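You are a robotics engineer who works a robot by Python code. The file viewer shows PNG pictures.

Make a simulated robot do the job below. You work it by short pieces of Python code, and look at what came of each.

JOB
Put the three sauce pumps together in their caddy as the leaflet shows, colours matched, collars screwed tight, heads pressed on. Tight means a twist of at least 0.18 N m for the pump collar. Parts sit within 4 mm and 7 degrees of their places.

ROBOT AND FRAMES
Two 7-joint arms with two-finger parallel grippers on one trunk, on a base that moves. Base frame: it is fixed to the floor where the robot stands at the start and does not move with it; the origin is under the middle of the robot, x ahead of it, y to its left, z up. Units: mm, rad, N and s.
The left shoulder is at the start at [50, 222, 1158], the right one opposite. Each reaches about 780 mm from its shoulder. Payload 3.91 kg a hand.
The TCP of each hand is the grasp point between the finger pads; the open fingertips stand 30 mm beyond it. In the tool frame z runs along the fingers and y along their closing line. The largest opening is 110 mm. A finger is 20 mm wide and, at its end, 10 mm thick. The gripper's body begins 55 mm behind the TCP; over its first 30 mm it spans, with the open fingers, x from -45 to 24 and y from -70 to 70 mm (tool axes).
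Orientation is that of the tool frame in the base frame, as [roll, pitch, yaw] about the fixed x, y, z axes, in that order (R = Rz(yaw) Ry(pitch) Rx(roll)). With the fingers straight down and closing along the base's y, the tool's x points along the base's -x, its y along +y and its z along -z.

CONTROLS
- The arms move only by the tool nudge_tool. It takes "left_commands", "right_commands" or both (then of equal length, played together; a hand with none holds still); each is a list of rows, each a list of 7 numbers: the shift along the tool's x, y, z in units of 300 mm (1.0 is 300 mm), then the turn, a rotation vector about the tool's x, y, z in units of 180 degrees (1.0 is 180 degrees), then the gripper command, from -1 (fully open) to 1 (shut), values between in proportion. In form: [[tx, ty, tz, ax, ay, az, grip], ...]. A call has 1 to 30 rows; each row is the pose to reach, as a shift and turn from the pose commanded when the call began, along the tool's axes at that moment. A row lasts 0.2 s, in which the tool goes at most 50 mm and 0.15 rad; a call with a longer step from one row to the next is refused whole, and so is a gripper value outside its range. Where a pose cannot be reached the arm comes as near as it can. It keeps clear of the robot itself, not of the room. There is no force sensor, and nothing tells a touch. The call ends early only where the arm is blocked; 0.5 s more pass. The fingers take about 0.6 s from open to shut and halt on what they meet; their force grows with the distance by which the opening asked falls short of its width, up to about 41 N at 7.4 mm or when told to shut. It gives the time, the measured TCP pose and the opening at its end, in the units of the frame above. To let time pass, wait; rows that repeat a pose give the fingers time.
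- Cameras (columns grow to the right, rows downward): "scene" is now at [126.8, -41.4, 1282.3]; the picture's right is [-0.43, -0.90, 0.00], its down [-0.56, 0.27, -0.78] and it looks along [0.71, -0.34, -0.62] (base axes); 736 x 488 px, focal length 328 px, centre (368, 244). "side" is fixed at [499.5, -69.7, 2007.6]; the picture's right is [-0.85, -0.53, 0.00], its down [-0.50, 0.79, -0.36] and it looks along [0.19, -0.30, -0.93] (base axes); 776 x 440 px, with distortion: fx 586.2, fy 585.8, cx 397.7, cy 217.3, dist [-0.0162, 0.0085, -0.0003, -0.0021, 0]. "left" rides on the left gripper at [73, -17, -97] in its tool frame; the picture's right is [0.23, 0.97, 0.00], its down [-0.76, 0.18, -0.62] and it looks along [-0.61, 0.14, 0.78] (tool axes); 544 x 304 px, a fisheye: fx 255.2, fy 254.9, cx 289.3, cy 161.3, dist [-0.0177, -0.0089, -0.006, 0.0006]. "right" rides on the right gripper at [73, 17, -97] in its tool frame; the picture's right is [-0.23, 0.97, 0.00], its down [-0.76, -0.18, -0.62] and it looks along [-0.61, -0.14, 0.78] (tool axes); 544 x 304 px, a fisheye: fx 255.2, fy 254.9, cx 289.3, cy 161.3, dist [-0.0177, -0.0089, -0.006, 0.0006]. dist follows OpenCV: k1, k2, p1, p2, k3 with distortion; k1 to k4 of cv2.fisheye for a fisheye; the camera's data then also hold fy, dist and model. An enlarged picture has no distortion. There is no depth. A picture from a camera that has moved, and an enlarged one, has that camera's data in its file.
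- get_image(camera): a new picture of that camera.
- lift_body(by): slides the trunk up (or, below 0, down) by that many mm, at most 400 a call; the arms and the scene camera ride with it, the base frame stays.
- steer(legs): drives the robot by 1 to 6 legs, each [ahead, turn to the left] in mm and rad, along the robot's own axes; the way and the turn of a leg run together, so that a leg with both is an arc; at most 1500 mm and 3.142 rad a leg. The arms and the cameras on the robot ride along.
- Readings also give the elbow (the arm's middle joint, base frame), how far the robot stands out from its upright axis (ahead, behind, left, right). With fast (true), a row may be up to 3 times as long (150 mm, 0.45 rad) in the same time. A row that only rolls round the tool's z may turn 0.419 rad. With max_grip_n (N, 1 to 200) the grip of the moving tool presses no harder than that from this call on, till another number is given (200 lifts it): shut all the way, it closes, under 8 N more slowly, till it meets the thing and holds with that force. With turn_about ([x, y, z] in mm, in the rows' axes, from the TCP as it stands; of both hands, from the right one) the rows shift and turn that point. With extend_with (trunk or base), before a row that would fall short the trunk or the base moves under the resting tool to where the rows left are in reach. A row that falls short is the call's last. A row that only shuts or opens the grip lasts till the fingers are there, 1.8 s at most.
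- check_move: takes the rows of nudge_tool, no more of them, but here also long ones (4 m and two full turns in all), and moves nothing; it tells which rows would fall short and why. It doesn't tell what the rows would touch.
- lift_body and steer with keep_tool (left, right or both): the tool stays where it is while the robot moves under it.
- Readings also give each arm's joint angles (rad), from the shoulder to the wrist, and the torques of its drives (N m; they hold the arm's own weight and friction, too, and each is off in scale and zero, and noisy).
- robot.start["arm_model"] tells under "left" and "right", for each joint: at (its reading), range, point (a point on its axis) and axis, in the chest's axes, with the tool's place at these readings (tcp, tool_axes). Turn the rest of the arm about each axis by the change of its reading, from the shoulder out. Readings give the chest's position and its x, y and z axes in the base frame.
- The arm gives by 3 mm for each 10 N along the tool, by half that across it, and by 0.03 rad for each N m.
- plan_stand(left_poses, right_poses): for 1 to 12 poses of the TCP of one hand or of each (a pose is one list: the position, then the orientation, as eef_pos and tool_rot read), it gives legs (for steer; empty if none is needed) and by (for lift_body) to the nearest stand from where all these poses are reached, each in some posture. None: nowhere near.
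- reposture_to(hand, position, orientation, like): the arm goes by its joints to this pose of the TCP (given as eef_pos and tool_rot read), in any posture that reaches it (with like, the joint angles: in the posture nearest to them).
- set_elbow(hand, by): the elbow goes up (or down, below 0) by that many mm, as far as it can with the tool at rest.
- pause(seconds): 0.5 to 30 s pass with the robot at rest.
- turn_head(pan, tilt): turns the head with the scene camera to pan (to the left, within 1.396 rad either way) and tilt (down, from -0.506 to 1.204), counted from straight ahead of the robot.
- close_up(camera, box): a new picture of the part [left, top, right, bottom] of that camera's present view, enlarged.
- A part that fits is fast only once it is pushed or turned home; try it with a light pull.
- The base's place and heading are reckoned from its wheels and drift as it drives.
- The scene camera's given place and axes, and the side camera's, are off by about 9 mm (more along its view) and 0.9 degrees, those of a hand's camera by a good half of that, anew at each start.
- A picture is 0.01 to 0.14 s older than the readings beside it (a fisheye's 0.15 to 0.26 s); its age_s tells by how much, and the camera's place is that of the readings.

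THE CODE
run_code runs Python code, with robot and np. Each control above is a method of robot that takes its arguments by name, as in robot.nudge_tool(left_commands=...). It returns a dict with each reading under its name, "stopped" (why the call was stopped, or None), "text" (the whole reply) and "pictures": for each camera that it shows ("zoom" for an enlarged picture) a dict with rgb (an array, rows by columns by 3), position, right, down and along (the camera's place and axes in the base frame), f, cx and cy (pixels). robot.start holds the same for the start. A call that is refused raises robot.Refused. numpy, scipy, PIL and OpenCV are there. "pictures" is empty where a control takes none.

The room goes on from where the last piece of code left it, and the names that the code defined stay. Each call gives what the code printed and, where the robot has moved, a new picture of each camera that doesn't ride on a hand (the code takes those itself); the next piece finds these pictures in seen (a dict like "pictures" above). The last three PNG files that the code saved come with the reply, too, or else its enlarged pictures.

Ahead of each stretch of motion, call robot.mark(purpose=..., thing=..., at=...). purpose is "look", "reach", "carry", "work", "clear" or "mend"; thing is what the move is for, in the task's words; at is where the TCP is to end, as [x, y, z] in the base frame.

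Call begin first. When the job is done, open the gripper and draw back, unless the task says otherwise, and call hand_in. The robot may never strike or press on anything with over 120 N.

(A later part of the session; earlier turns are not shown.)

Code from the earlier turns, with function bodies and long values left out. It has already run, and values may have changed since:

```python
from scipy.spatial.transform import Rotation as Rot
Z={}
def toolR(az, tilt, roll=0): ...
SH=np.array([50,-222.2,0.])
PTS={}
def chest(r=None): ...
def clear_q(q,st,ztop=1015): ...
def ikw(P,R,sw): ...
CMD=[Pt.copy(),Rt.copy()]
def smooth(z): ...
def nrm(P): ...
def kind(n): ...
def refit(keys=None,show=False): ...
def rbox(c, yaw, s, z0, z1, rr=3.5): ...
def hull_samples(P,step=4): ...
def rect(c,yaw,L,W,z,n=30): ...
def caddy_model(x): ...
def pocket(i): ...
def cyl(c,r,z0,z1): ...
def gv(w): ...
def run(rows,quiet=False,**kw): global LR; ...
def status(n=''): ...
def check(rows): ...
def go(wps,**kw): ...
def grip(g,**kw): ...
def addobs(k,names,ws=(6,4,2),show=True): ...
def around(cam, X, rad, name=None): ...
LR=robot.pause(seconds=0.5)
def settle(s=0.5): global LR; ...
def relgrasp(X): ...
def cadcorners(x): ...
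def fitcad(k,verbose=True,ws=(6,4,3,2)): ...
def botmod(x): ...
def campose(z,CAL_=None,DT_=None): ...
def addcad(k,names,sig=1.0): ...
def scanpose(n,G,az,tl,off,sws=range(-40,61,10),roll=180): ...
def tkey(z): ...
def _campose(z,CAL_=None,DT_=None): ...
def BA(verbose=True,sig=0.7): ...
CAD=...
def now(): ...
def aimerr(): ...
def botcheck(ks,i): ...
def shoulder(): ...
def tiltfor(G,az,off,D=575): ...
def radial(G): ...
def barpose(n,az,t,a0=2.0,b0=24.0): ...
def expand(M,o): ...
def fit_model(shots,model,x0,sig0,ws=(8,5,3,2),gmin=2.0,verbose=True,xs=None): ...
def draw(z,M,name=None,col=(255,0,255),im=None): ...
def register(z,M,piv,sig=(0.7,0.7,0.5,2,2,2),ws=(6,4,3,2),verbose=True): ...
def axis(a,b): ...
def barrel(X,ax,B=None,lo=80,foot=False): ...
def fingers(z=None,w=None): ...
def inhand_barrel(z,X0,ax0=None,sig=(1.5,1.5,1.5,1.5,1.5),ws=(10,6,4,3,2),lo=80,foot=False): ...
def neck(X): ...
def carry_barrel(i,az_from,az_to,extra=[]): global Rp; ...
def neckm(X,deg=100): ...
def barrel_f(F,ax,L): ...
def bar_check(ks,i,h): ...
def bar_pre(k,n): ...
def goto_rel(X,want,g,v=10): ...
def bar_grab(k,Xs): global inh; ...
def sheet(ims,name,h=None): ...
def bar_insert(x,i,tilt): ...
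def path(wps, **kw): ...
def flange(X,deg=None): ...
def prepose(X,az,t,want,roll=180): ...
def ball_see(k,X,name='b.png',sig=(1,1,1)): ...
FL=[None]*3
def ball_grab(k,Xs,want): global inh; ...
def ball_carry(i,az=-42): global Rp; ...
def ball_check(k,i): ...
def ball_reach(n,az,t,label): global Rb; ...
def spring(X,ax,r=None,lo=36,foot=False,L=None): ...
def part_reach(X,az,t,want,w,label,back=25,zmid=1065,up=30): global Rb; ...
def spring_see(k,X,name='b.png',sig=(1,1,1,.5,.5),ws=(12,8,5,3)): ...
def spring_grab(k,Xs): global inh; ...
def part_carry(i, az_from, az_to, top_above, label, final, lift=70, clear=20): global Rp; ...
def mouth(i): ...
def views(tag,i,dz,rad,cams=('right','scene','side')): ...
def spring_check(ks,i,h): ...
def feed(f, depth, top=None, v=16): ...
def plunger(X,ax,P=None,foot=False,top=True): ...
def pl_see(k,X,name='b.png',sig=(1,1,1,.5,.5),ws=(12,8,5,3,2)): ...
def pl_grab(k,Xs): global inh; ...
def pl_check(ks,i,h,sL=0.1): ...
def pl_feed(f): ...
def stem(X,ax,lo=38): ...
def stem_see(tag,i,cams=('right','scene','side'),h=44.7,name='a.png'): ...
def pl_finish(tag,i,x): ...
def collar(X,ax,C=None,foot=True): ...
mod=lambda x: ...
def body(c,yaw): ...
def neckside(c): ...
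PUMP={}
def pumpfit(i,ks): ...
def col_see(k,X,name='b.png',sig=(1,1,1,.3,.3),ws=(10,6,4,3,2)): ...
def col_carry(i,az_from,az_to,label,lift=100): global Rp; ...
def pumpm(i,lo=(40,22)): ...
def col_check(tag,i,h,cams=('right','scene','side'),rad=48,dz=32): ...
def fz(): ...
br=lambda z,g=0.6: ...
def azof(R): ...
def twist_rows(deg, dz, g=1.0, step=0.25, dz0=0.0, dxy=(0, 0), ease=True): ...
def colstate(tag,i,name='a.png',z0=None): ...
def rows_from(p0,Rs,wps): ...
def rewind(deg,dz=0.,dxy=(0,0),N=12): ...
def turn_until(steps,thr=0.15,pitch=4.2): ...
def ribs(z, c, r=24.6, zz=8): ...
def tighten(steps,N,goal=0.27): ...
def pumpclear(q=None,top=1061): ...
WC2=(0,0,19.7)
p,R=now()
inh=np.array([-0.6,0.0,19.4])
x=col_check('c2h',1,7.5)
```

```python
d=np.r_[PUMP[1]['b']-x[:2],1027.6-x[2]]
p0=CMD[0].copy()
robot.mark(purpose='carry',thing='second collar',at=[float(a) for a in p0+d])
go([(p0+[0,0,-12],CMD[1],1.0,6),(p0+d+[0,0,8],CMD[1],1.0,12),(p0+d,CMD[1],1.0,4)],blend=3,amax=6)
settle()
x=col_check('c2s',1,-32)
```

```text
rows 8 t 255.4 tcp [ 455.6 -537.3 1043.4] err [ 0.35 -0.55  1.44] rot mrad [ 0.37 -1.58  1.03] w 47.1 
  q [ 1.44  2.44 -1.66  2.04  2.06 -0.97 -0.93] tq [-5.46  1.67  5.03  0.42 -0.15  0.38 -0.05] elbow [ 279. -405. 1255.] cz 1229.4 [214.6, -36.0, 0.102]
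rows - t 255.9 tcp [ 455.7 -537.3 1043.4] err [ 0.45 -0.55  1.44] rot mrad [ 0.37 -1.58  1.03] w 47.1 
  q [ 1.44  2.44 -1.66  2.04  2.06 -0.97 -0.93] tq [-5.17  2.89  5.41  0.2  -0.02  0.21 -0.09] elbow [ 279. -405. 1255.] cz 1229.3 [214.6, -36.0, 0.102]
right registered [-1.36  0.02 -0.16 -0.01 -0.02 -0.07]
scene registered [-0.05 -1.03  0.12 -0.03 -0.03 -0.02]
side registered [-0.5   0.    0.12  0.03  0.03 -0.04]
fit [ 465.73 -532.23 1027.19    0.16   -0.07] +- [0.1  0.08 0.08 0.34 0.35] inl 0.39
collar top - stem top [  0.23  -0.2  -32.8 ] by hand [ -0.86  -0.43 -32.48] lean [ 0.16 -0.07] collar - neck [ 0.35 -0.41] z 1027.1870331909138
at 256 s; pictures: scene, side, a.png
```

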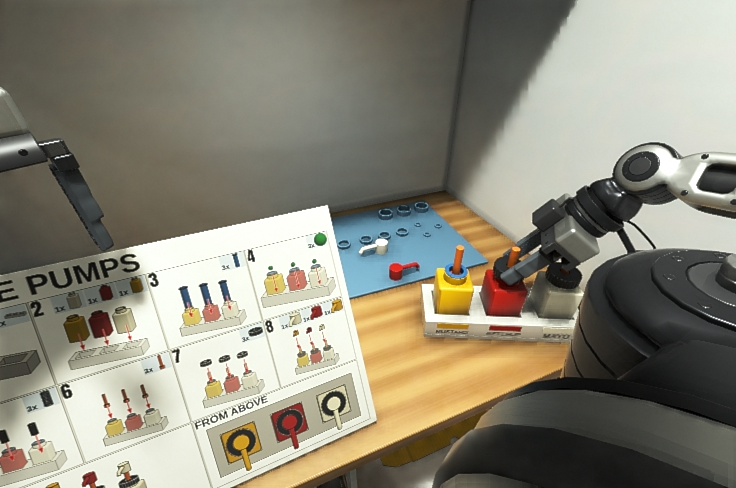

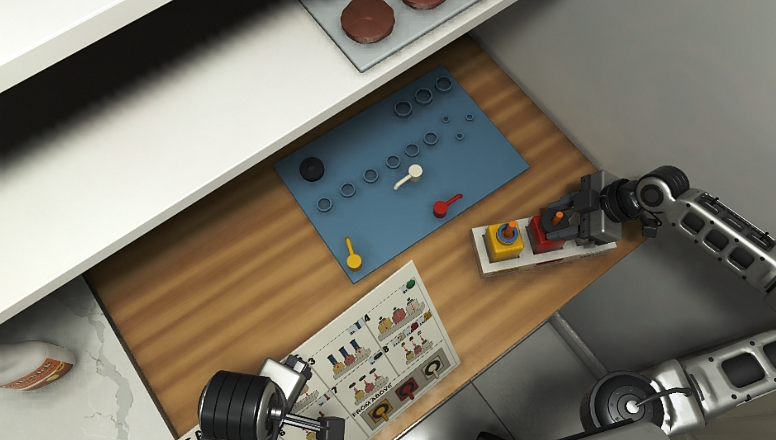

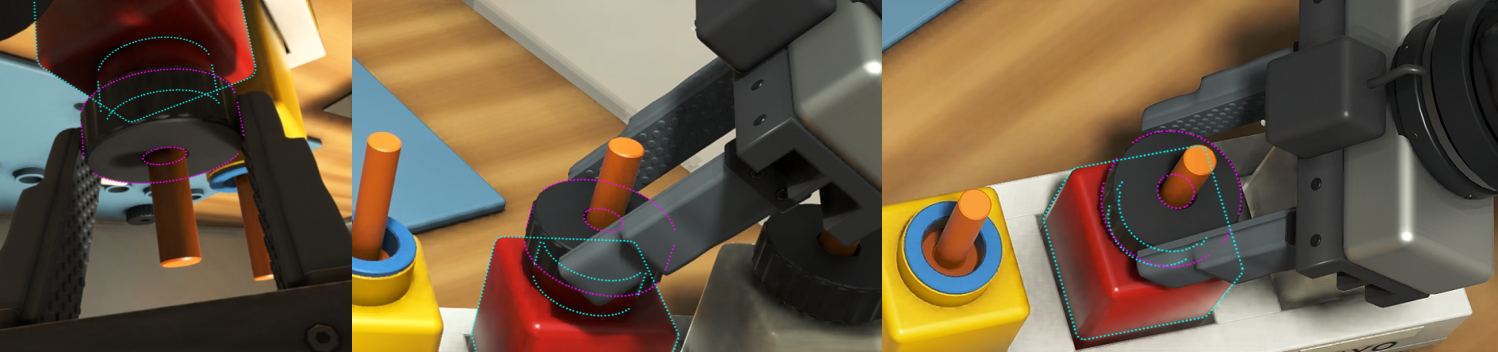

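```python
def upright(i,az0,t0,az1,ctop,tfrac=0.4):
    # fingers loosened, hand comes upright about the collar's top centre and winds back
    global inh
    c0=CMD[0]+CMD[1]@inh; inh1=np.array([0.3,0,17.8]); rows=[]
    nt=int(np.ceil(np.radians(t0)/0.115)); 
    for j in range(1,nt+1):
        a=j/nt; az=az0+np.degrees(0.08)*j; R=toolR(az,t0*(1-a),180); ih=inh+(inh1-inh)*a
        rows.append((c0+(ctop-c0)*a-R@ih,R,gv(60)))
    n=int(np.ceil(np.radians(az1-az)/0.36)); 
    for j in range(1,n+1):
        R=toolR(az+(az1-az)*j/n,0,180); rows.append((ctop-R@inh1,R,gv(60)))
    return rows,inh1
print(np.abs(toolR(25,34,180)-CMD[1]).max())
c0=CMD[0]+CMD[1]@inh; print(c0)
rows,inh1=upright(1,25,34,161,np.r_[PUMP[1]['b'],1026.8])
print(len(rows)); check(rows)
```

```text
1.1102230246251565e-16
[ 465.53 -531.96 1026.21]
12
at 256 s; pictures: scene, side
```

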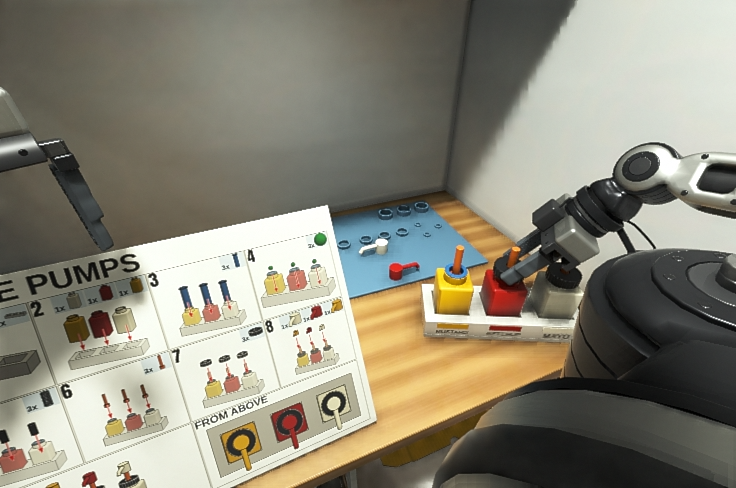

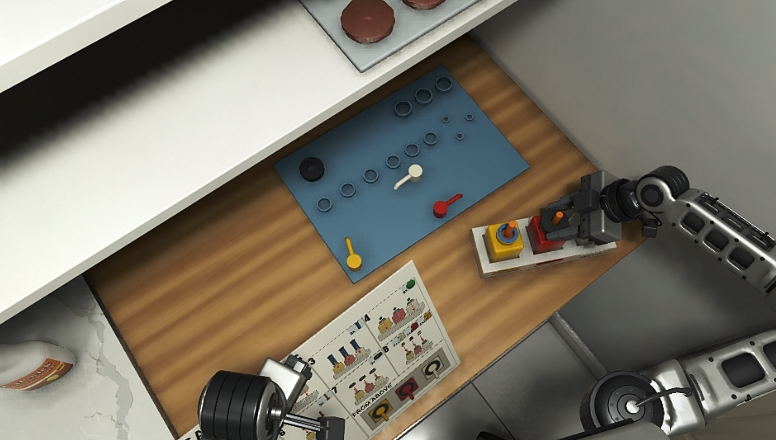

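```python
txt=check(rows); print(txt)
robot.mark(purpose='reach',thing='second collar',at=[float(a) for a in rows[-1][0]])
grip(gv(60),quiet=True)
run(rows); inh=inh1
settle()
x=col_see('c2v',np.r_[PUMP[1]['b'],1027.3])
p,R=now(); print(p,CMD[0])
```

```text
every row is in reach
rows 12 t 259.3 tcp [ 464.7 -531.9 1045.3] err [-0.4  -0.17  0.7 ] rot mrad [-1.83 -0.43  1.61] w 59.8 
  q [ 1.19  2.14 -1.35  2.08  1.7  -1.38 -2.77] tq [ 0.32  6.27  6.78 -1.18  0.    0.14 -0.05] elbow [ 377. -409. 1286.] cz 1228.1 [214.6, -36.0, 0.102]
rows - t 259.8 tcp [ 464.8 -531.9 1045.2] err [-0.3  -0.17  0.6 ] rot mrad [-3.4   1.17 -2.39] w 59.8 
  q [ 1.19  2.14 -1.35  2.08  1.7  -1.38 -2.76] tq [-0.18  6.55  6.87 -0.76 -0.04  0.08 -0.03] elbow [ 377. -409. 1286.] cz 1228.1 [214.6, -36.0, 0.102]
fit [ 465.98 -532.   1027.93    0.01    0.05] +- [0.13 0.08 0.22 0.26 0.26] inl 0.43
seen - guess [ 0.59 -0.18  0.63] in hand [ 1.15 -0.35 17.27]
[ 464.8 -531.9 1045.2] [ 465.1  -531.73 1044.6 ]
at 260 s; pictures: scene, side, b.png
```

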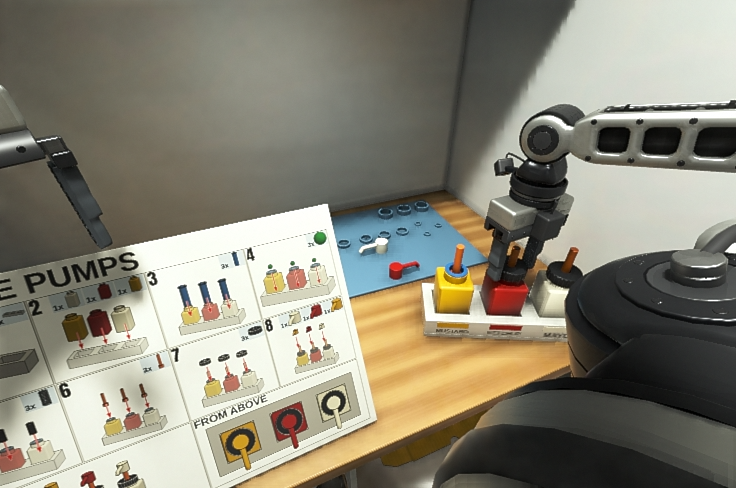

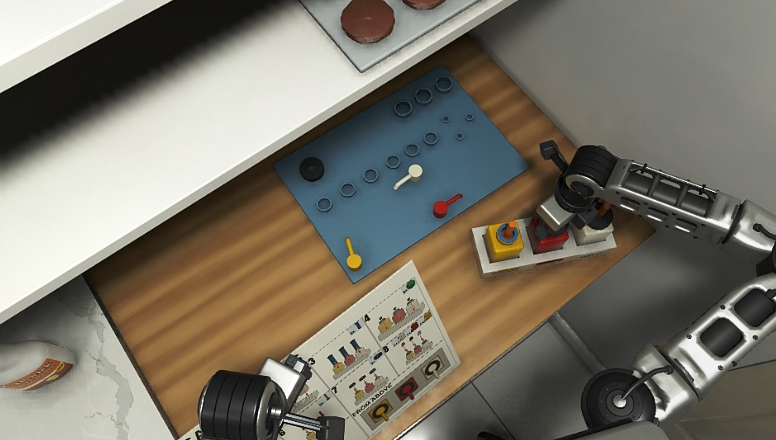

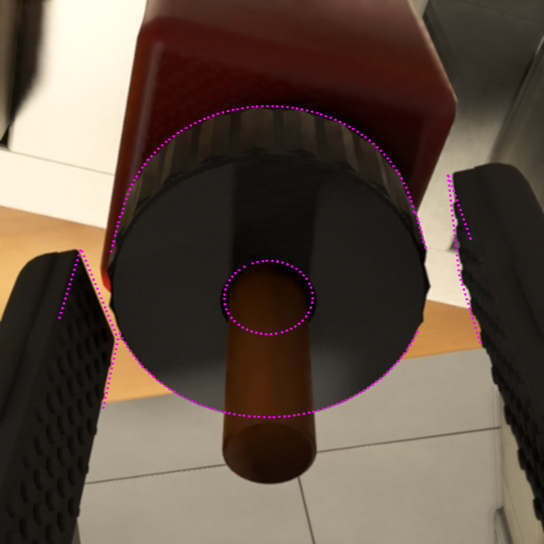

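```python
inh=np.array([0.9,0,17.4])
robot.mark(purpose='work',thing='ketchup collar',at=[float(a) for a in CMD[0]+[0,0,-4.5]])
grip(1.0,max_grip_n=12)
run(twist_rows(316,-3.3,step=0.3,dz0=-1.2))
settle()
x=colstate('k1',1)
```

```text
rows 1 t 261.0 tcp [ 464.9 -531.8 1045.2] err [-0.2  -0.07  0.6 ] rot mrad [-1.5   0.52 -4.39] w 48.5 
  q [ 1.19  2.14 -1.35  2.08  1.7  -1.38 -2.76] tq [ 0.04  6.5   6.95 -0.79 -0.08  0.03 -0.06] elbow [ 377. -409. 1286.] cz 1228.1 [214.6, -36.0, 0.102]
rows 22 t 265.8 tcp [ 464.1 -532.4 1042.6] err [-1.04  0.    2.5 ] rot mrad [-1.87  0.24 -2.33] w 48.5 
  q [ 0.86  2.2  -1.21  2.07  1.82 -1.18  2.72] tq [ 0.26  9.29  6.35 -2.02  0.03  0.78 -0.02] elbow [ 384. -397. 1337.] cz 1227.7 [214.6, -36.0, 0.102]
rows - t 266.3 tcp [ 464.2 -532.5 1042.6] err [-0.94 -0.1   2.5 ] rot mrad [-0.96  0.66 -0.33] w 48.5 
  q [ 0.86  2.19 -1.21  2.07  1.82 -1.18  2.72] tq [ 0.83  9.46  6.27 -1.67  0.01  0.68 -0.06] elbow [ 384. -397. 1337.] cz 1227.8 [214.6, -36.0, 0.102]
collar z by scene 1023.74 by hand 1025.20 lean [-0.09  0.21] reg [-0.42  0.15  0.18  0.04 -0.01 14.76] az -155.0
at 266 s; pictures: scene, side, a.png
```

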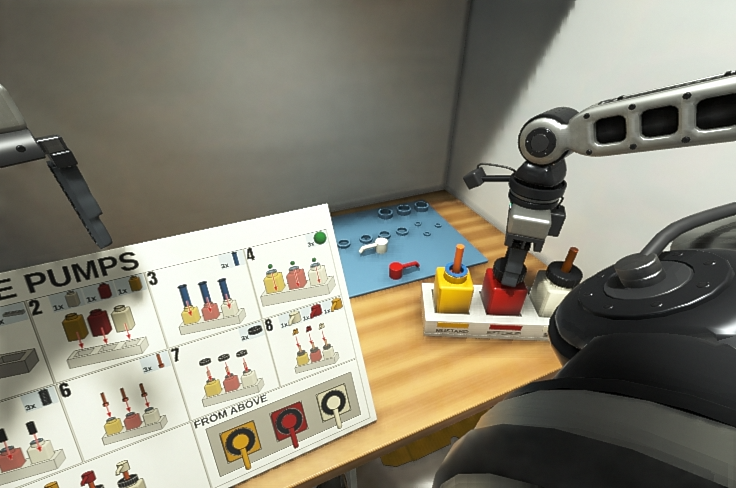

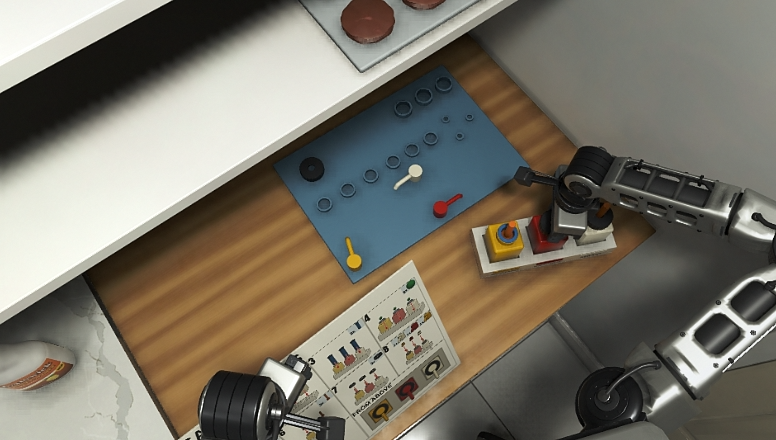

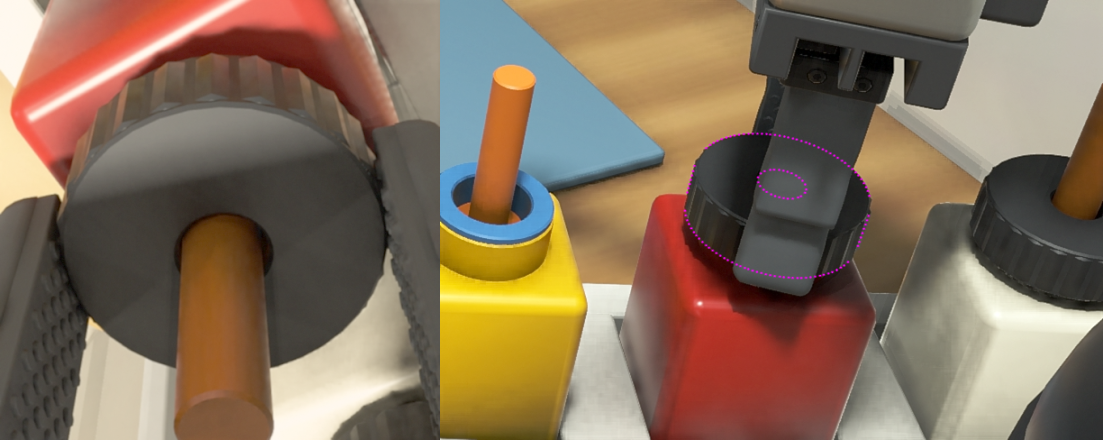

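```python
print(CAD)
Z['t_sc']=around('scene',FL[1]+[0,0,-40],150); Z['t_sd']=around('side',FL[1]+[0,0,-40],150)
sheet([br(Z['t_sc'],0.8),br(Z['t_sd'],0.8)],'a.png',900)
```

```text
[ 465.06 -531.73   43.51  940.76  263.49   91.85   85.86   58.35]
at 266 s; pictures: a.png
```

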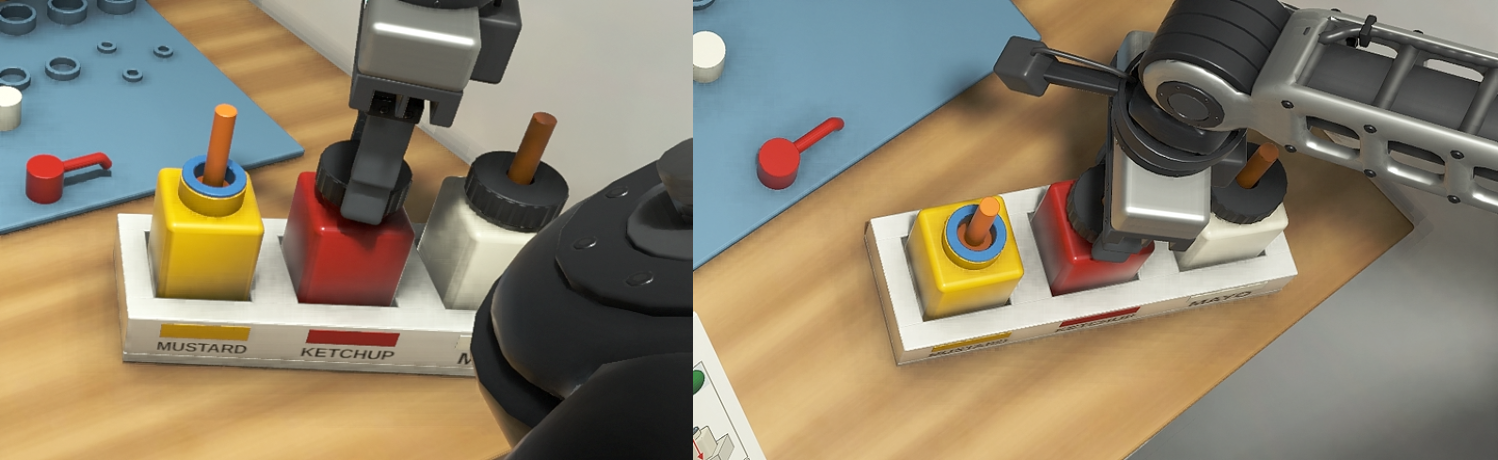

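```python
robot.mark(purpose='work',thing='ketchup collar',at=[float(a) for a in CMD[0]+[0,0,-2]])
rewind(316,dz=1.3,dxy=(0.4,0.3),N=8)
run(twist_rows(316,-3.1,step=0.3,dz0=-0.3))
settle()
x=colstate('k2',1)
```

```text
rows 1 t 272.1 tcp [ 466.1 -532.  1043.2] err [ 0.6  -0.57  1.8 ] rot mrad [ 1.21  1.7  -0.39] w 47.5 
  q [ 1.18  2.14 -1.35  2.07  1.7  -1.37 -2.76] tq [ 0.45  6.94  6.86 -0.76 -0.01  0.06 -0.07] elbow [ 375. -413. 1287.] cz 1227.9 [214.6, -36.0, 0.102]
rows 22 t 276.9 tcp [ 466.5 -531.1 1039.1] err [0.96 1.   1.1 ] rot mrad [1.5  2.91 0.67] w 47.5 
  q [ 0.85  2.19 -1.21  2.07  1.81 -1.18  2.72] tq [ 0.38 12.15  6.82 -1.73  0.02  0.19 -0.02] elbow [ 386. -395. 1338.] cz 1227.6 [214.6, -36.0, 0.102]
rows - t 277.4 tcp [ 466.5 -531.1 1039.1] err [0.96 1.   1.1 ] rot mrad [1.5  2.91 0.67] w 47.5 
  q [ 0.85  2.19 -1.21  2.07  1.81 -1.18  2.72] tq [ 1.31 11.66  6.39 -1.61 -0.08  0.09 -0.11] elbow [ 386. -395. 1338.] cz 1227.7 [214.6, -36.0, 0.102]
collar z by scene 1020.57 by hand 1021.70 lean [-0.09  0.19] reg [-0.41  0.08  0.15  0.02  0.01  9.88] az -155.0
at 277 s; pictures: scene, side, a.png
```

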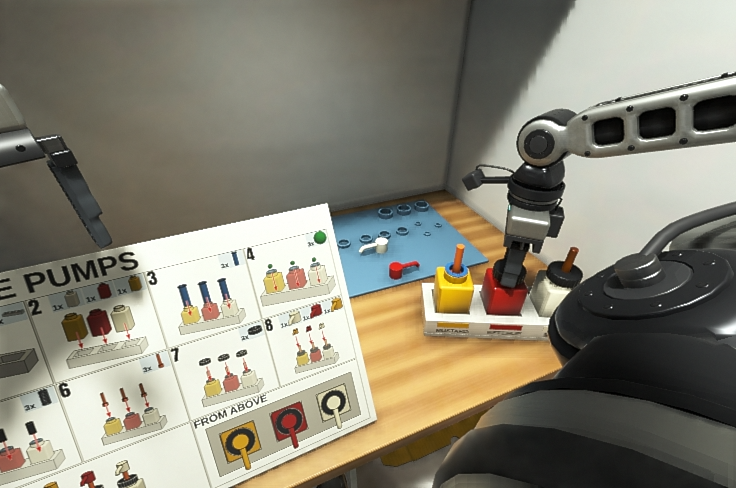

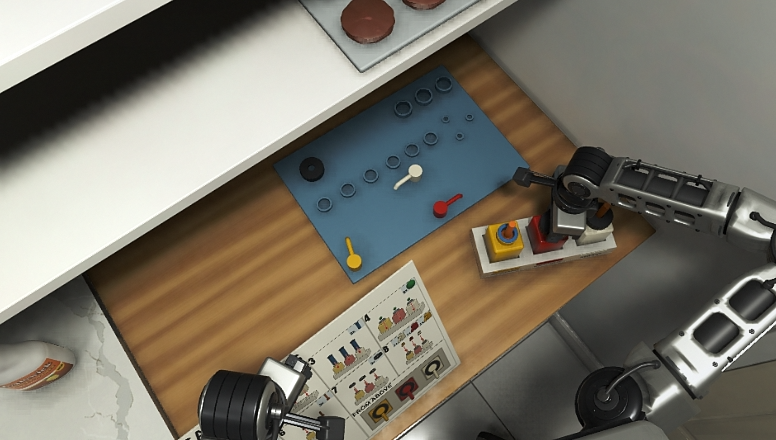

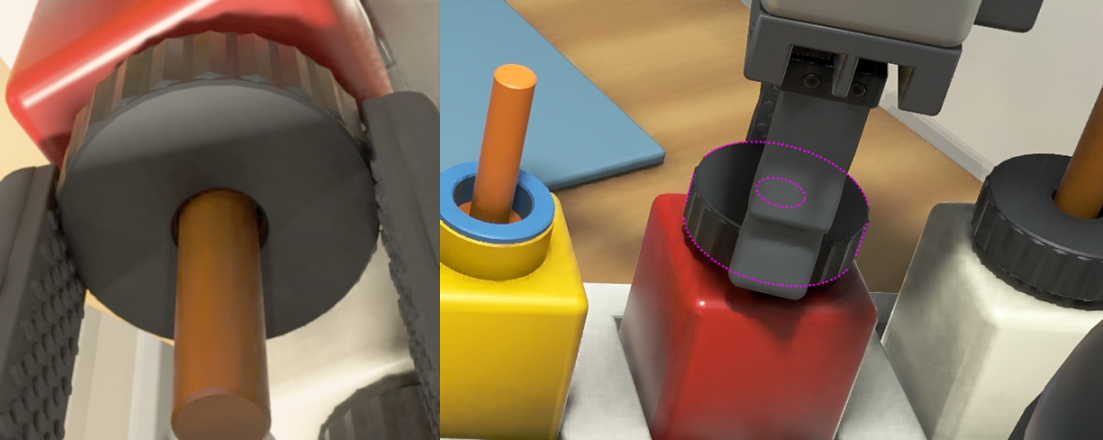

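```python
robot.mark(purpose='work',thing='ketchup collar',at=[float(a) for a in CMD[0]+[0,0,-1]])
rewind(150,dz=0.2,N=8)
done=turn_until([62,18,18,18,18],thr=0.12,pitch=3.8)
settle()
x=colstate('k3',1)
```

```text
rows 1 t 281.7 tcp [ 469.2 -532.2 1038.8] err [ 1.95 -0.4   0.6 ] rot mrad [-3.31  3.31 -2.32] w 47.3 
  q [ 1.04  2.14 -1.29  2.07  1.73 -1.29  0.14] tq [ 0.64  8.62  6.72 -0.98 -0.01  0.02 -0.06] elbow [ 383. -399. 1306.] cz 1229.8 [214.6, -36.0, 0.102]
turned 62 T7 0.05 J7 1.21 lag mrad -3.2 err [ 0.7  -0.15 -0.05] w 47.3
turned 80 T7 -0.01 J7 1.52 lag mrad -7.1 err [ 0.57 -0.18 -0.06] w 47.3
turned 98 T7 0.19 J7 1.817 lag mrad 0.1 err [0.85 0.   0.03] w 47.2
rows - t 285.2 tcp [ 466.9 -532.6 1037.2] err [0.75 0.   0.03] rot mrad [1.71 7.4  0.1 ] w 47.2 
  q [ 0.92  2.17 -1.24  2.06  1.79 -1.23  1.82] tq [ 1.39  9.43  7.17 -1.15  0.44  0.85  0.1 ] elbow [ 386. -399. 1324.] cz 1227.7 [214.6, -36.0, 0.102]
collar z by scene 1019.79 by hand 1019.80 lean [-0.21  0.07] reg [-0.87  0.01  0.05  0.02 -0.01  9.68] az -103.0
at 285 s; pictures: scene, side, a.png
```

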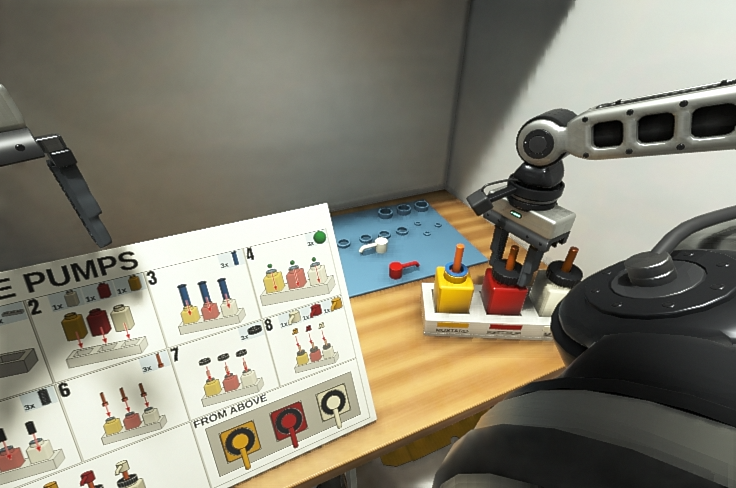

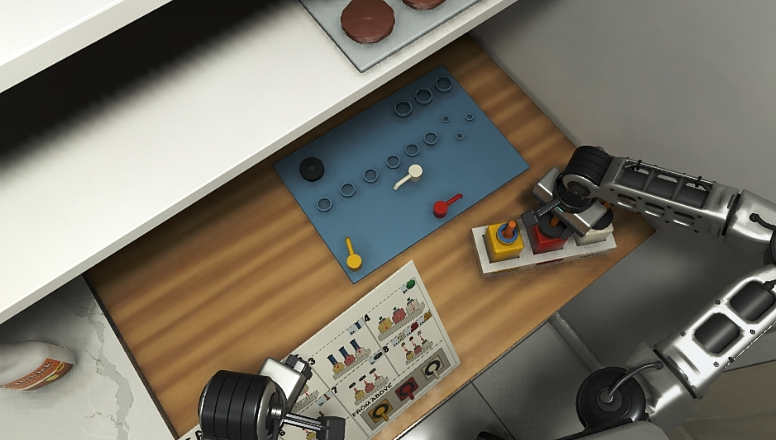

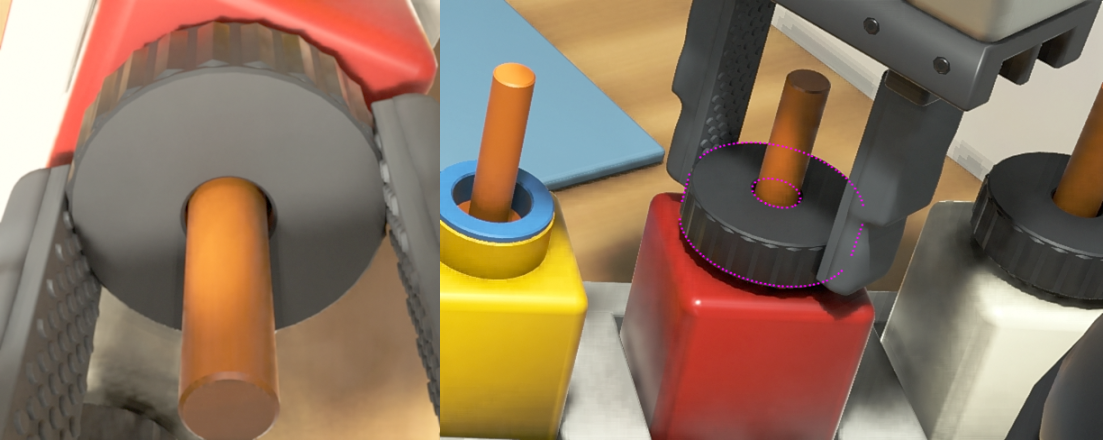

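```python
robot.mark(purpose='work',thing='ketchup collar',at=[float(a) for a in CMD[0]])
ok=tighten([6,5,5],13,goal=0.27)
settle(); print(ok,LR['right_joint torques'])
x=colstate('k4',1)
Z['t_sc']=around('scene',FL[1]+[0,0,-40],150); Z['t_sd']=around('side',FL[1]+[0,0,-40],150)
c1=fitcad('t_sc'); c2=fitcad('t_sd')
```

```text
step 6 T7 0.24 J7 1.913 lag mrad 13.8 err [1.04 0.18 0.63] w 47.7
step 5 T7 0.29 J7 1.998 lag mrad 14.1 err [-0.19 -0.05  1.03] w 48.1
rows - t 287.2 tcp [ 465.9 -532.8 1038.2] err [-0.09 -0.25  1.03] rot mrad [ 3.79  1.17 14.09] w 47.9 
  q [ 0.93  2.17 -1.25  2.07  1.78 -1.22  2.  ] tq [ 1.77  9.85  7.44 -2.67 -0.11  0.69  0.2 ] elbow [ 387. -402. 1324.] cz 1228.2 [214.6, -36.0, 0.102]
True [1.77, 9.85, 7.44, -2.67, -0.11, 0.69, 0.2]
collar z by scene 1019.48 by hand 1020.80 lean [-0.14 -0.06] reg [-0.72  0.8   0.04  0.04 -0.04  9.35] az -113.2
t_sc caddy shift [ 0.53 -0.46 -0.01  0.2 ]
t_sd caddy shift [-0.17  0.38 -0.03 -0.12]
at 287 s; pictures: scene, side, a.png
```

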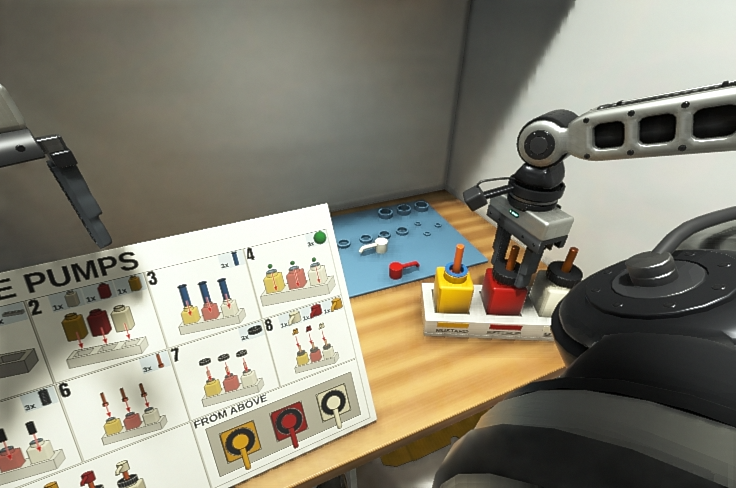

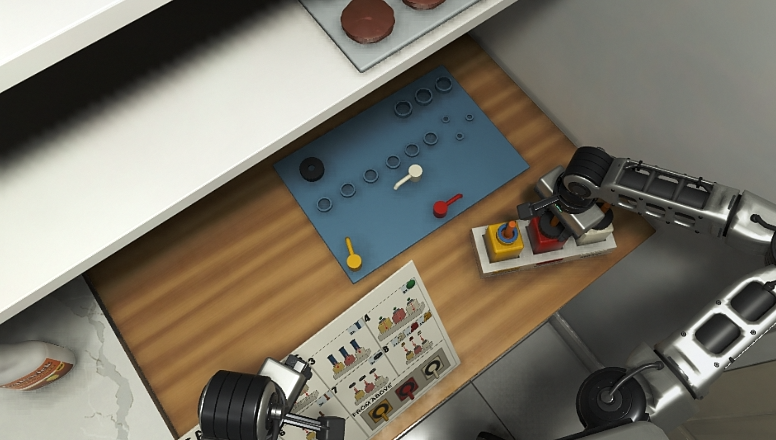

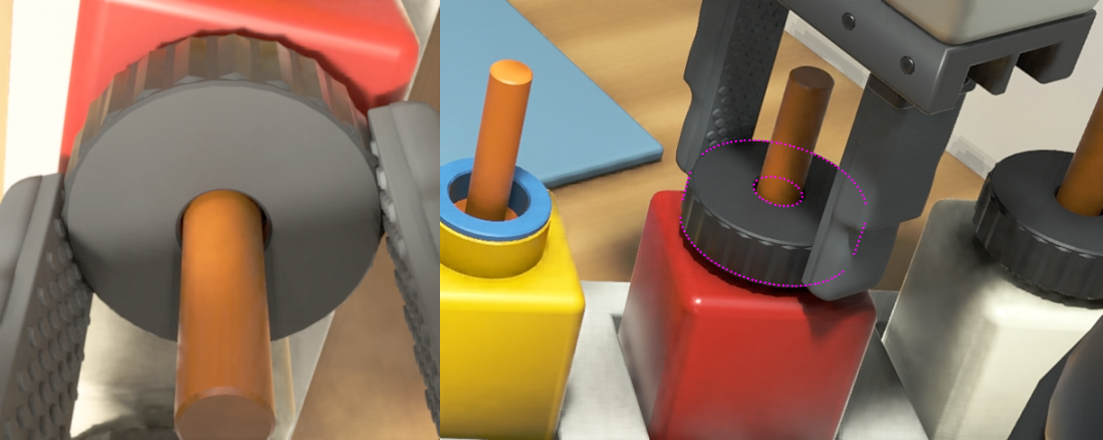

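```python
X=np.array(PTS['col1'],float); print(X)
Z['c3sd']=around('side',X,45)
for az,t in ((-5,38),(-10,38),(-15,38),(-10,42)):
    R=toolR(az,t,180); P=X-19.7*R[:,2]
    for sw in (-10,0,10,20,30):
        s=ikw(P,R,sw)
        if s is None: print('unreach'); break
        print(az,t,sw,s[0],'m %.2f'%s[1],clear_q(s[0],chest()).round(),'D %.0f'%np.linalg.norm(s[3]-SH),'pump %.0f'%pumpclear(s[0]))
```

```text
[ 935.17 -421.77  923.35]
-5 38 -10 [ 1.17  0.73 -1.22  0.73  1.17 -0.75  0.24] m 0.69 [272.  71. 280.  34.] D 561 pump 33
-5 38 0 [ 1.25  0.74 -1.44  0.73  1.31 -0.69  0.27] m 0.69 [271.  70. 265.  36.] D 561 pump 44
-5 38 10 [ 1.33  0.74 -1.66  0.73  1.46 -0.63  0.29] m 0.69 [272.  68. 250.  38.] D 561 pump 57
-5 38 20 [ 1.41  0.73 -1.88  0.73  1.62 -0.56  0.29] m 0.69 [276.  65. 236.  40.] D 561 pump 71
-5 38 30 [ 1.49  0.71 -2.09  0.73  1.79 -0.5   0.28] m 0.48 [283.  61. 223.  42.] D 561 pump 85
-10 38 -10 [ 1.17  0.72 -1.23  0.75  1.07 -0.77  0.4 ] m 0.71 [275.  66. 280.  34.] D 560 pump 35
-10 38 0 [ 1.25  0.73 -1.45  0.75  1.2  -0.71  0.44] m 0.71 [274.  65. 265.  36.] D 560 pump 45
-10 38 10 [ 1.34  0.73 -1.67  0.75  1.34 -0.65  0.47] m 0.71 [276.  63. 250.  38.] D 560 pump 58
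-10 38 20 [ 1.42  0.72 -1.88  0.75  1.49 -0.59  0.49] m 0.68 [280.  60. 235.  40.] D 560 pump 73
-10 38 30 [ 1.49  0.69 -2.1   0.75  1.65 -0.52  0.49] m 0.47 [287.  56. 222.  42.] D 560 pump 88
-15 38 -10 [ 1.18  0.7  -1.24  0.75  0.98 -0.8   0.55] m 0.72 [280.  59. 280.  34.] D 559 pump 37
-15 38 0 [ 1.26  0.71 -1.46  0.75  1.11 -0.75  0.6 ] m 0.72 [279.  59. 265.  36.] D 559 pump 48
-15 38 10 [ 1.34  0.71 -1.67  0.75  1.24 -0.69  0.63] m 0.72 [281.  56. 249.  38.] D 559 pump 61
-15 38 20 [ 1.42  0.7  -1.89  0.75  1.39 -0.62  0.66] m 0.68 [285.  53. 235.  40.] D 559 pump 75
-15 38 30 [ 1.5   0.68 -2.1   0.75  1.54 -0.56  0.67] m 0.47 [292.  49. 221.  42.] D 559 pump 90
-10 42 -10 [ 1.12  0.76 -1.21  0.84  0.97 -0.71  0.5 ] m 0.80 [262.  74. 288.  25.] D 551 pump 24
-10 42 0 [ 1.22  0.77 -1.43  0.84  1.08 -0.65  0.56] m 0.80 [261.  74. 271.  27.] D 551 pump 36
-10 42 10 [ 1.31  0.77 -1.66  0.84  1.2  -0.59  0.61] m 0.80 [263.  71. 254.  30.] D 551 pump 51
-10 42 20 [ 1.41  0.76 -1.88  0.84  1.32 -0.52  0.65] m 0.68 [267.  67. 237.  32.] D 551 pump 67
-10 42 30 [ 1.5   0.73 -2.1   0.84  1.46 -0.45  0.68] m 0.46 [275.  62. 222.  35.] D 551 pump 84
at 287 s; pictures: 645_zoom.png
```

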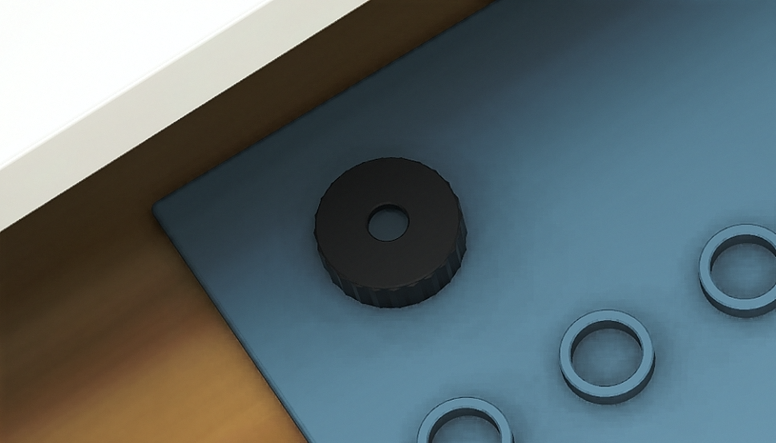

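```python
robot.mark(purpose='clear',thing='ketchup collar',at=[float(a) for a in CMD[0]+[0,0,85]])
grip(gv(62),quiet=True)
X=np.array([935.2,-421.8,924.3])
Tb,Rb=prepose(X,-5,36,WC2); p0=CMD[0].copy(); pre=Tb-25*Rb[:,2]; d=p0-Tb; d[2]=0; d/=np.linalg.norm(d)
wps=[(p0+[0,0,92],CMD[1],gv(62),35),(np.r_[(p0-200*d)[:2],1125],Rot.from_matrix(Rb).as_matrix() if False else toolR(-40,20,180),gv(62)),(np.r_[(Tb+55*d)[:2],1040],Rb,gv(62)),(pre,Rb,gv(62),30)]
rows=path(wps,blend=35); print(len(rows),check(rows))
for p,R,g in rows:
    s=ikw(p,R,10); print(p.round(),'az %.0f'%azof(R),clear_q(s[0],chest()).round(),'pump %.0f'%pumpclear(s[0]),s[0])
```

```text
25 every row is in reach
[ 466. -533. 1045.] az -114 [ 41. 160. 215. 173.] pump 122 [ 1.27  2.13 -1.39  2.07  1.68 -1.43  2.04]
[ 466. -533. 1066.] az -114 [ 43. 163. 197. 178.] pump 143 [ 1.21  2.15 -1.29  2.07  1.73 -1.46  2.03]
[ 466. -533. 1098.] az -114 [ 47. 169. 171. 184.] pump 176 [ 1.13  2.17 -1.14  2.05  1.81 -1.51  2.02]
[ 473. -531. 1119.] az -114 [ 49. 170. 151. 188.] pump 196 [ 1.07  2.17 -1.04  2.02  1.86 -1.54  2.02]
[ 484. -528. 1126.] az -108 [ 51. 163. 142. 190.] pump 204 [ 1.03  2.14 -0.97  2.02  1.85 -1.55  1.95]
[ 500. -524. 1128.] az -101 [ 52. 151. 135. 190.] pump 208 [ 0.98  2.1  -0.91  2.02  1.82 -1.55  1.88]
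[ 518. -520. 1128.] az -94 [ 53. 138. 130. 190.] pump 206 [ 0.92  2.05 -0.85  2.01  1.78 -1.54  1.81]
[ 537. -515. 1128.] az -87 [ 56. 126. 126. 189.] pump 204 [ 0.85  2.01 -0.78  2.    1.75 -1.52  1.74]
[ 555. -511. 1127.] az -81 [ 60. 116. 122. 189.] pump 202 [ 0.77  1.97 -0.69  1.99  1.71 -1.51  1.66]
[ 574. -506. 1127.] az -74 [ 64. 107. 119. 189.] pump 201 [ 0.67  1.93 -0.6   1.97  1.67 -1.5   1.58]
[ 592. -502. 1126.] az -67 [ 68. 100. 117. 188.] pump 201 [ 0.55  1.89 -0.48  1.95  1.64 -1.48  1.49]
[ 610. -497. 1126.] az -60 [ 73.  93. 116. 188.] pump 201 [ 0.42  1.87 -0.35  1.93  1.6  -1.46  1.4 ]
[ 629. -493. 1126.] az -52 [ 79.  88. 115. 187.] pump 199 [ 0.27  1.85 -0.21  1.91  1.57 -1.44  1.3 ]
[ 647. -488. 1124.] az -45 [ 85.  84. 115. 186.] pump 193 [ 0.11  1.83 -0.06  1.88  1.54 -1.41  1.2 ]
[ 665. -484. 1121.] az -39 [ 91.  80. 118. 185.] pump 187 [-0.06  1.82  0.1   1.85  1.5  -1.38  1.12]
[ 693. -477. 1112.] az -35 [100.  69. 127. 182.] pump 178 [-0.34  1.81  0.35  1.8   1.46 -1.32  1.06]
[ 729. -468. 1097.] az -29 [114.  63. 144. 178.] pump 166 [-0.7   1.83  0.68  1.72  1.41 -1.23  0.99]
[ 765. -459. 1083.] az -23 [130.  70. 163. 173.] pump 152 [ 2.14  1.27 -2.2   1.62  1.37 -1.13  0.89]
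[ 802. -450. 1068.] az -17 [149.  88. 178. 169.] pump 136 [ 1.91  1.2  -2.02  1.5   1.35 -1.03  0.77]
[ 839. -442. 1053.] az -11 [170. 113. 191. 154.] pump 123 [ 1.75  1.12 -1.9   1.36  1.35 -0.93  0.63]
[ 867. -434. 1034.] az -5 [191. 108. 205. 132.] pump 112 [ 1.63  1.05 -1.82  1.23  1.38 -0.83  0.49]
[ 884. -429. 1011.] az -5 [210.  99. 213. 110.] pump 94 [ 1.55  0.97 -1.76  1.12  1.38 -0.79  0.46]
[ 897. -424.  985.] az -5 [229.  88. 224.  86.] pump 78 [ 1.46  0.9  -1.72  1.01  1.39 -0.75  0.43]
[ 906. -421.  967.] az -5 [244.  82. 232.  69.] pump 68 [ 1.41  0.85 -1.7   0.92  1.4  -0.72  0.39]
[ 909. -420.  960.] az -5 [251.  81. 236.  62.] pump 65 [ 1.4   0.82 -1.69  0.88  1.41 -0.7   0.37]
at 288 s; pictures: scene, side
```

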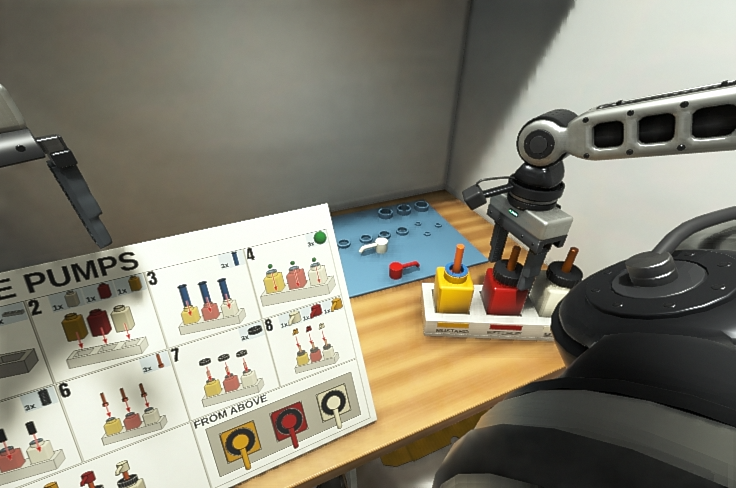

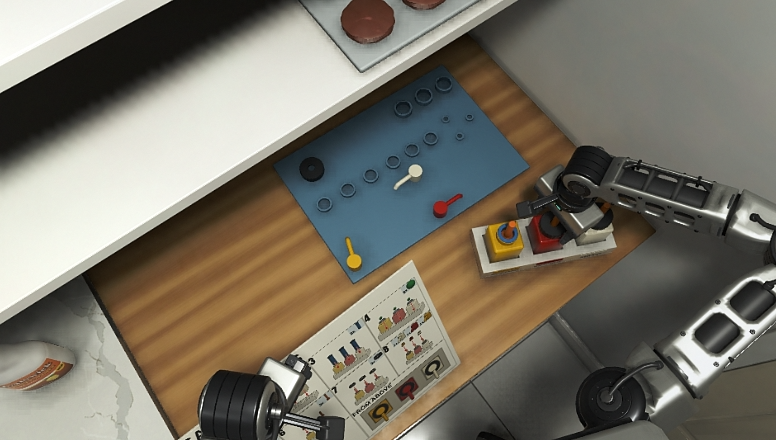

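```python
robot.mark(purpose='reach',thing='third collar',at=[float(a) for a in Tb])
run(rows); settle()
print('pumpclear',pumpclear(),clear_q(np.array(LR['right_joint angles']),chest()))
x=col_see('c3p',X,sig=(2,2,1,.3,.3))
```

```text
rows 25 t 293.6 tcp [ 908.3 -418.6  961.5] err [-0.73  0.91  1.04] rot mrad [-3.67  0.64 -2.03] w 62.2 
  q [ 1.    0.71 -0.72  0.89  0.84 -1.    0.2 ] tq [18.78  7.96  5.06  5.17 -0.13  0.67 -0.06] elbow [ 633. -177. 1109.] cz 1225.4 [214.6, -36.0, 0.102]
rows - t 294.1 tcp [ 908.3 -418.7  961.5] err [-0.73  0.81  1.04] rot mrad [-3.67  0.64 -2.03] w 62.2 
  q [ 1.    0.71 -0.71  0.89  0.84 -1.    0.2 ] tq [18.99  7.7   5.02  4.89 -0.15  0.69 -0.07] elbow [ 633. -177. 1109.] cz 1225.4 [214.6, -36.0, 0.102]
pumpclear 10.786631827994512 [265.01  75.05 297.99  28.04]
fit [ 934.91 -421.29  925.1    -0.02    0.03] +- [0.27 0.08 0.16 0.22 0.23] inl 0.58
seen - guess [-0.29  0.51  0.8 ] in hand [-0.25 -0.07 45.16]
at 294 s; pictures: scene, side, b.png
```

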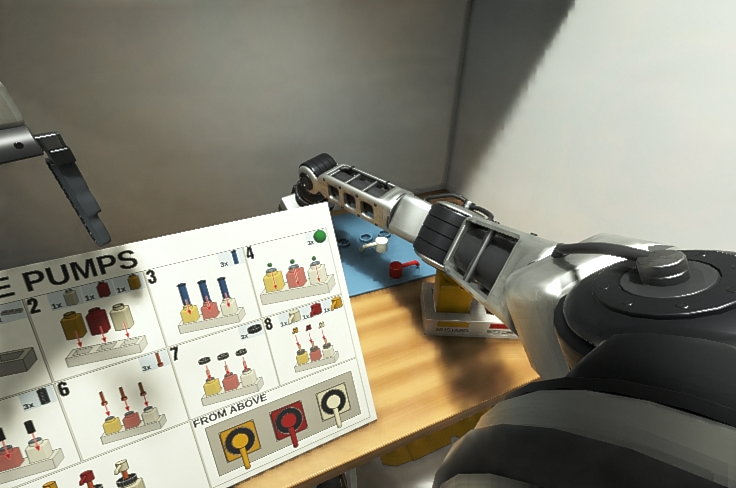

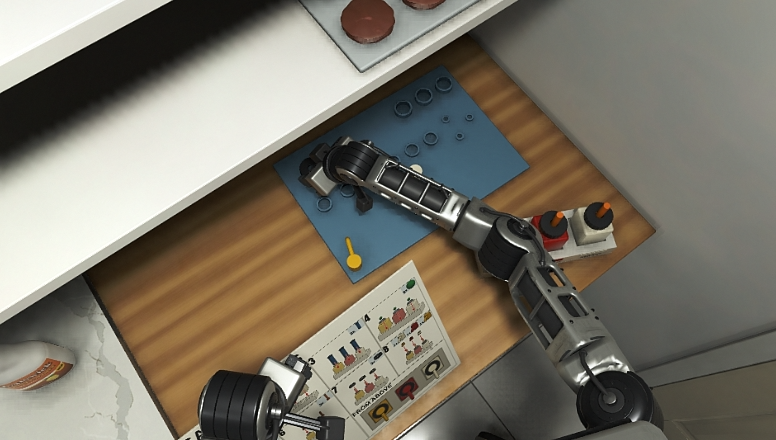

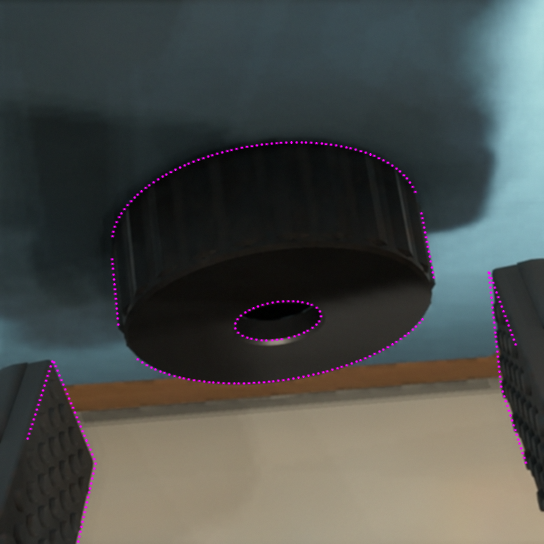

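```python
print(LR['right_elbow'])
robot.mark(purpose='reach',thing='third collar',at=[float(a) for a in Tb])
LR=robot.set_elbow(hand='right',by=80); status('elbow'); print(LR['text'][:300])
print('pumpclear',pumpclear(),clear_q(np.array(LR['right_joint angles']),chest()),LR['right_elbow'])
settle()
x=col_see('c3p',X,sig=(2,2,1,.3,.3))
Z['t_sc']=around('scene',FL[0]+[0,0,-20],90)
sheet([draw(Z['t_sc'],pumpm(0)+stem(PUMP[0]['s'],PUMP[0]['ax']),im=br(Z['t_sc'],0.7))],'a.png',700)
```

```text
[510.7, -414.3, 1109.4]
rows elbow t 296.0 tcp [ 908.8 -419.5  960.7] err [-0.23  0.01  0.24] rot mrad [-2.87  0.57 -2.44] w 62.2 
  q [ 1.4   0.82 -1.69  0.88  1.41 -0.71  0.38] tq [18.74  2.54  6.27 -0.53 -0.24  0.55 -0.1 ] elbow [ 650. -190. 1192.] cz 1228.7 [214.6, -36.0, 0.102]
time: 296.0
left_eef_pos: [651.8, -19.5, 1224.8]
left_tool_rot: [3.141, 0.0, -3.038]
left_grip_width: 109.9
left_joint angles: [1.902, 0.082, -1.396, 1.258, -1.307, 1.857, -1.897]
left_joint torques: [12.4, 1.76, 6.06, -0.3, 0.13, 0.1, 0.0]
left_elbow: [518.2, 225.4, 1330.2]
right_eef_pos: [908.8, -
pumpclear 66.3856540673871 [251.83  79.7  234.58  63.91] [520.6, -432.7, 1192.0]
rows - t 296.5 tcp [ 908.7 -419.5  960.8] err [-0.33  0.01  0.34] rot mrad [-3.67  0.64 -2.03] w 62.2 
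  q [ 1.4   0.82 -1.69  0.88  1.41 -0.71  0.38] tq [18.93  3.4   6.02 -0.44 -0.23  0.65 -0.07] elbow [ 650. -190. 1192.] cz 1228.7 [214.6, -36.0, 0.102]
fit [ 935.17 -421.22  924.33   -0.05   -0.  ] +- [0.27 0.08 0.16 0.22 0.24] inl 0.60
seen - guess [-0.03  0.58  0.03] in hand [-0.03  0.78 45.09]
at 297 s; pictures: scene, side, b.png, a.png
```

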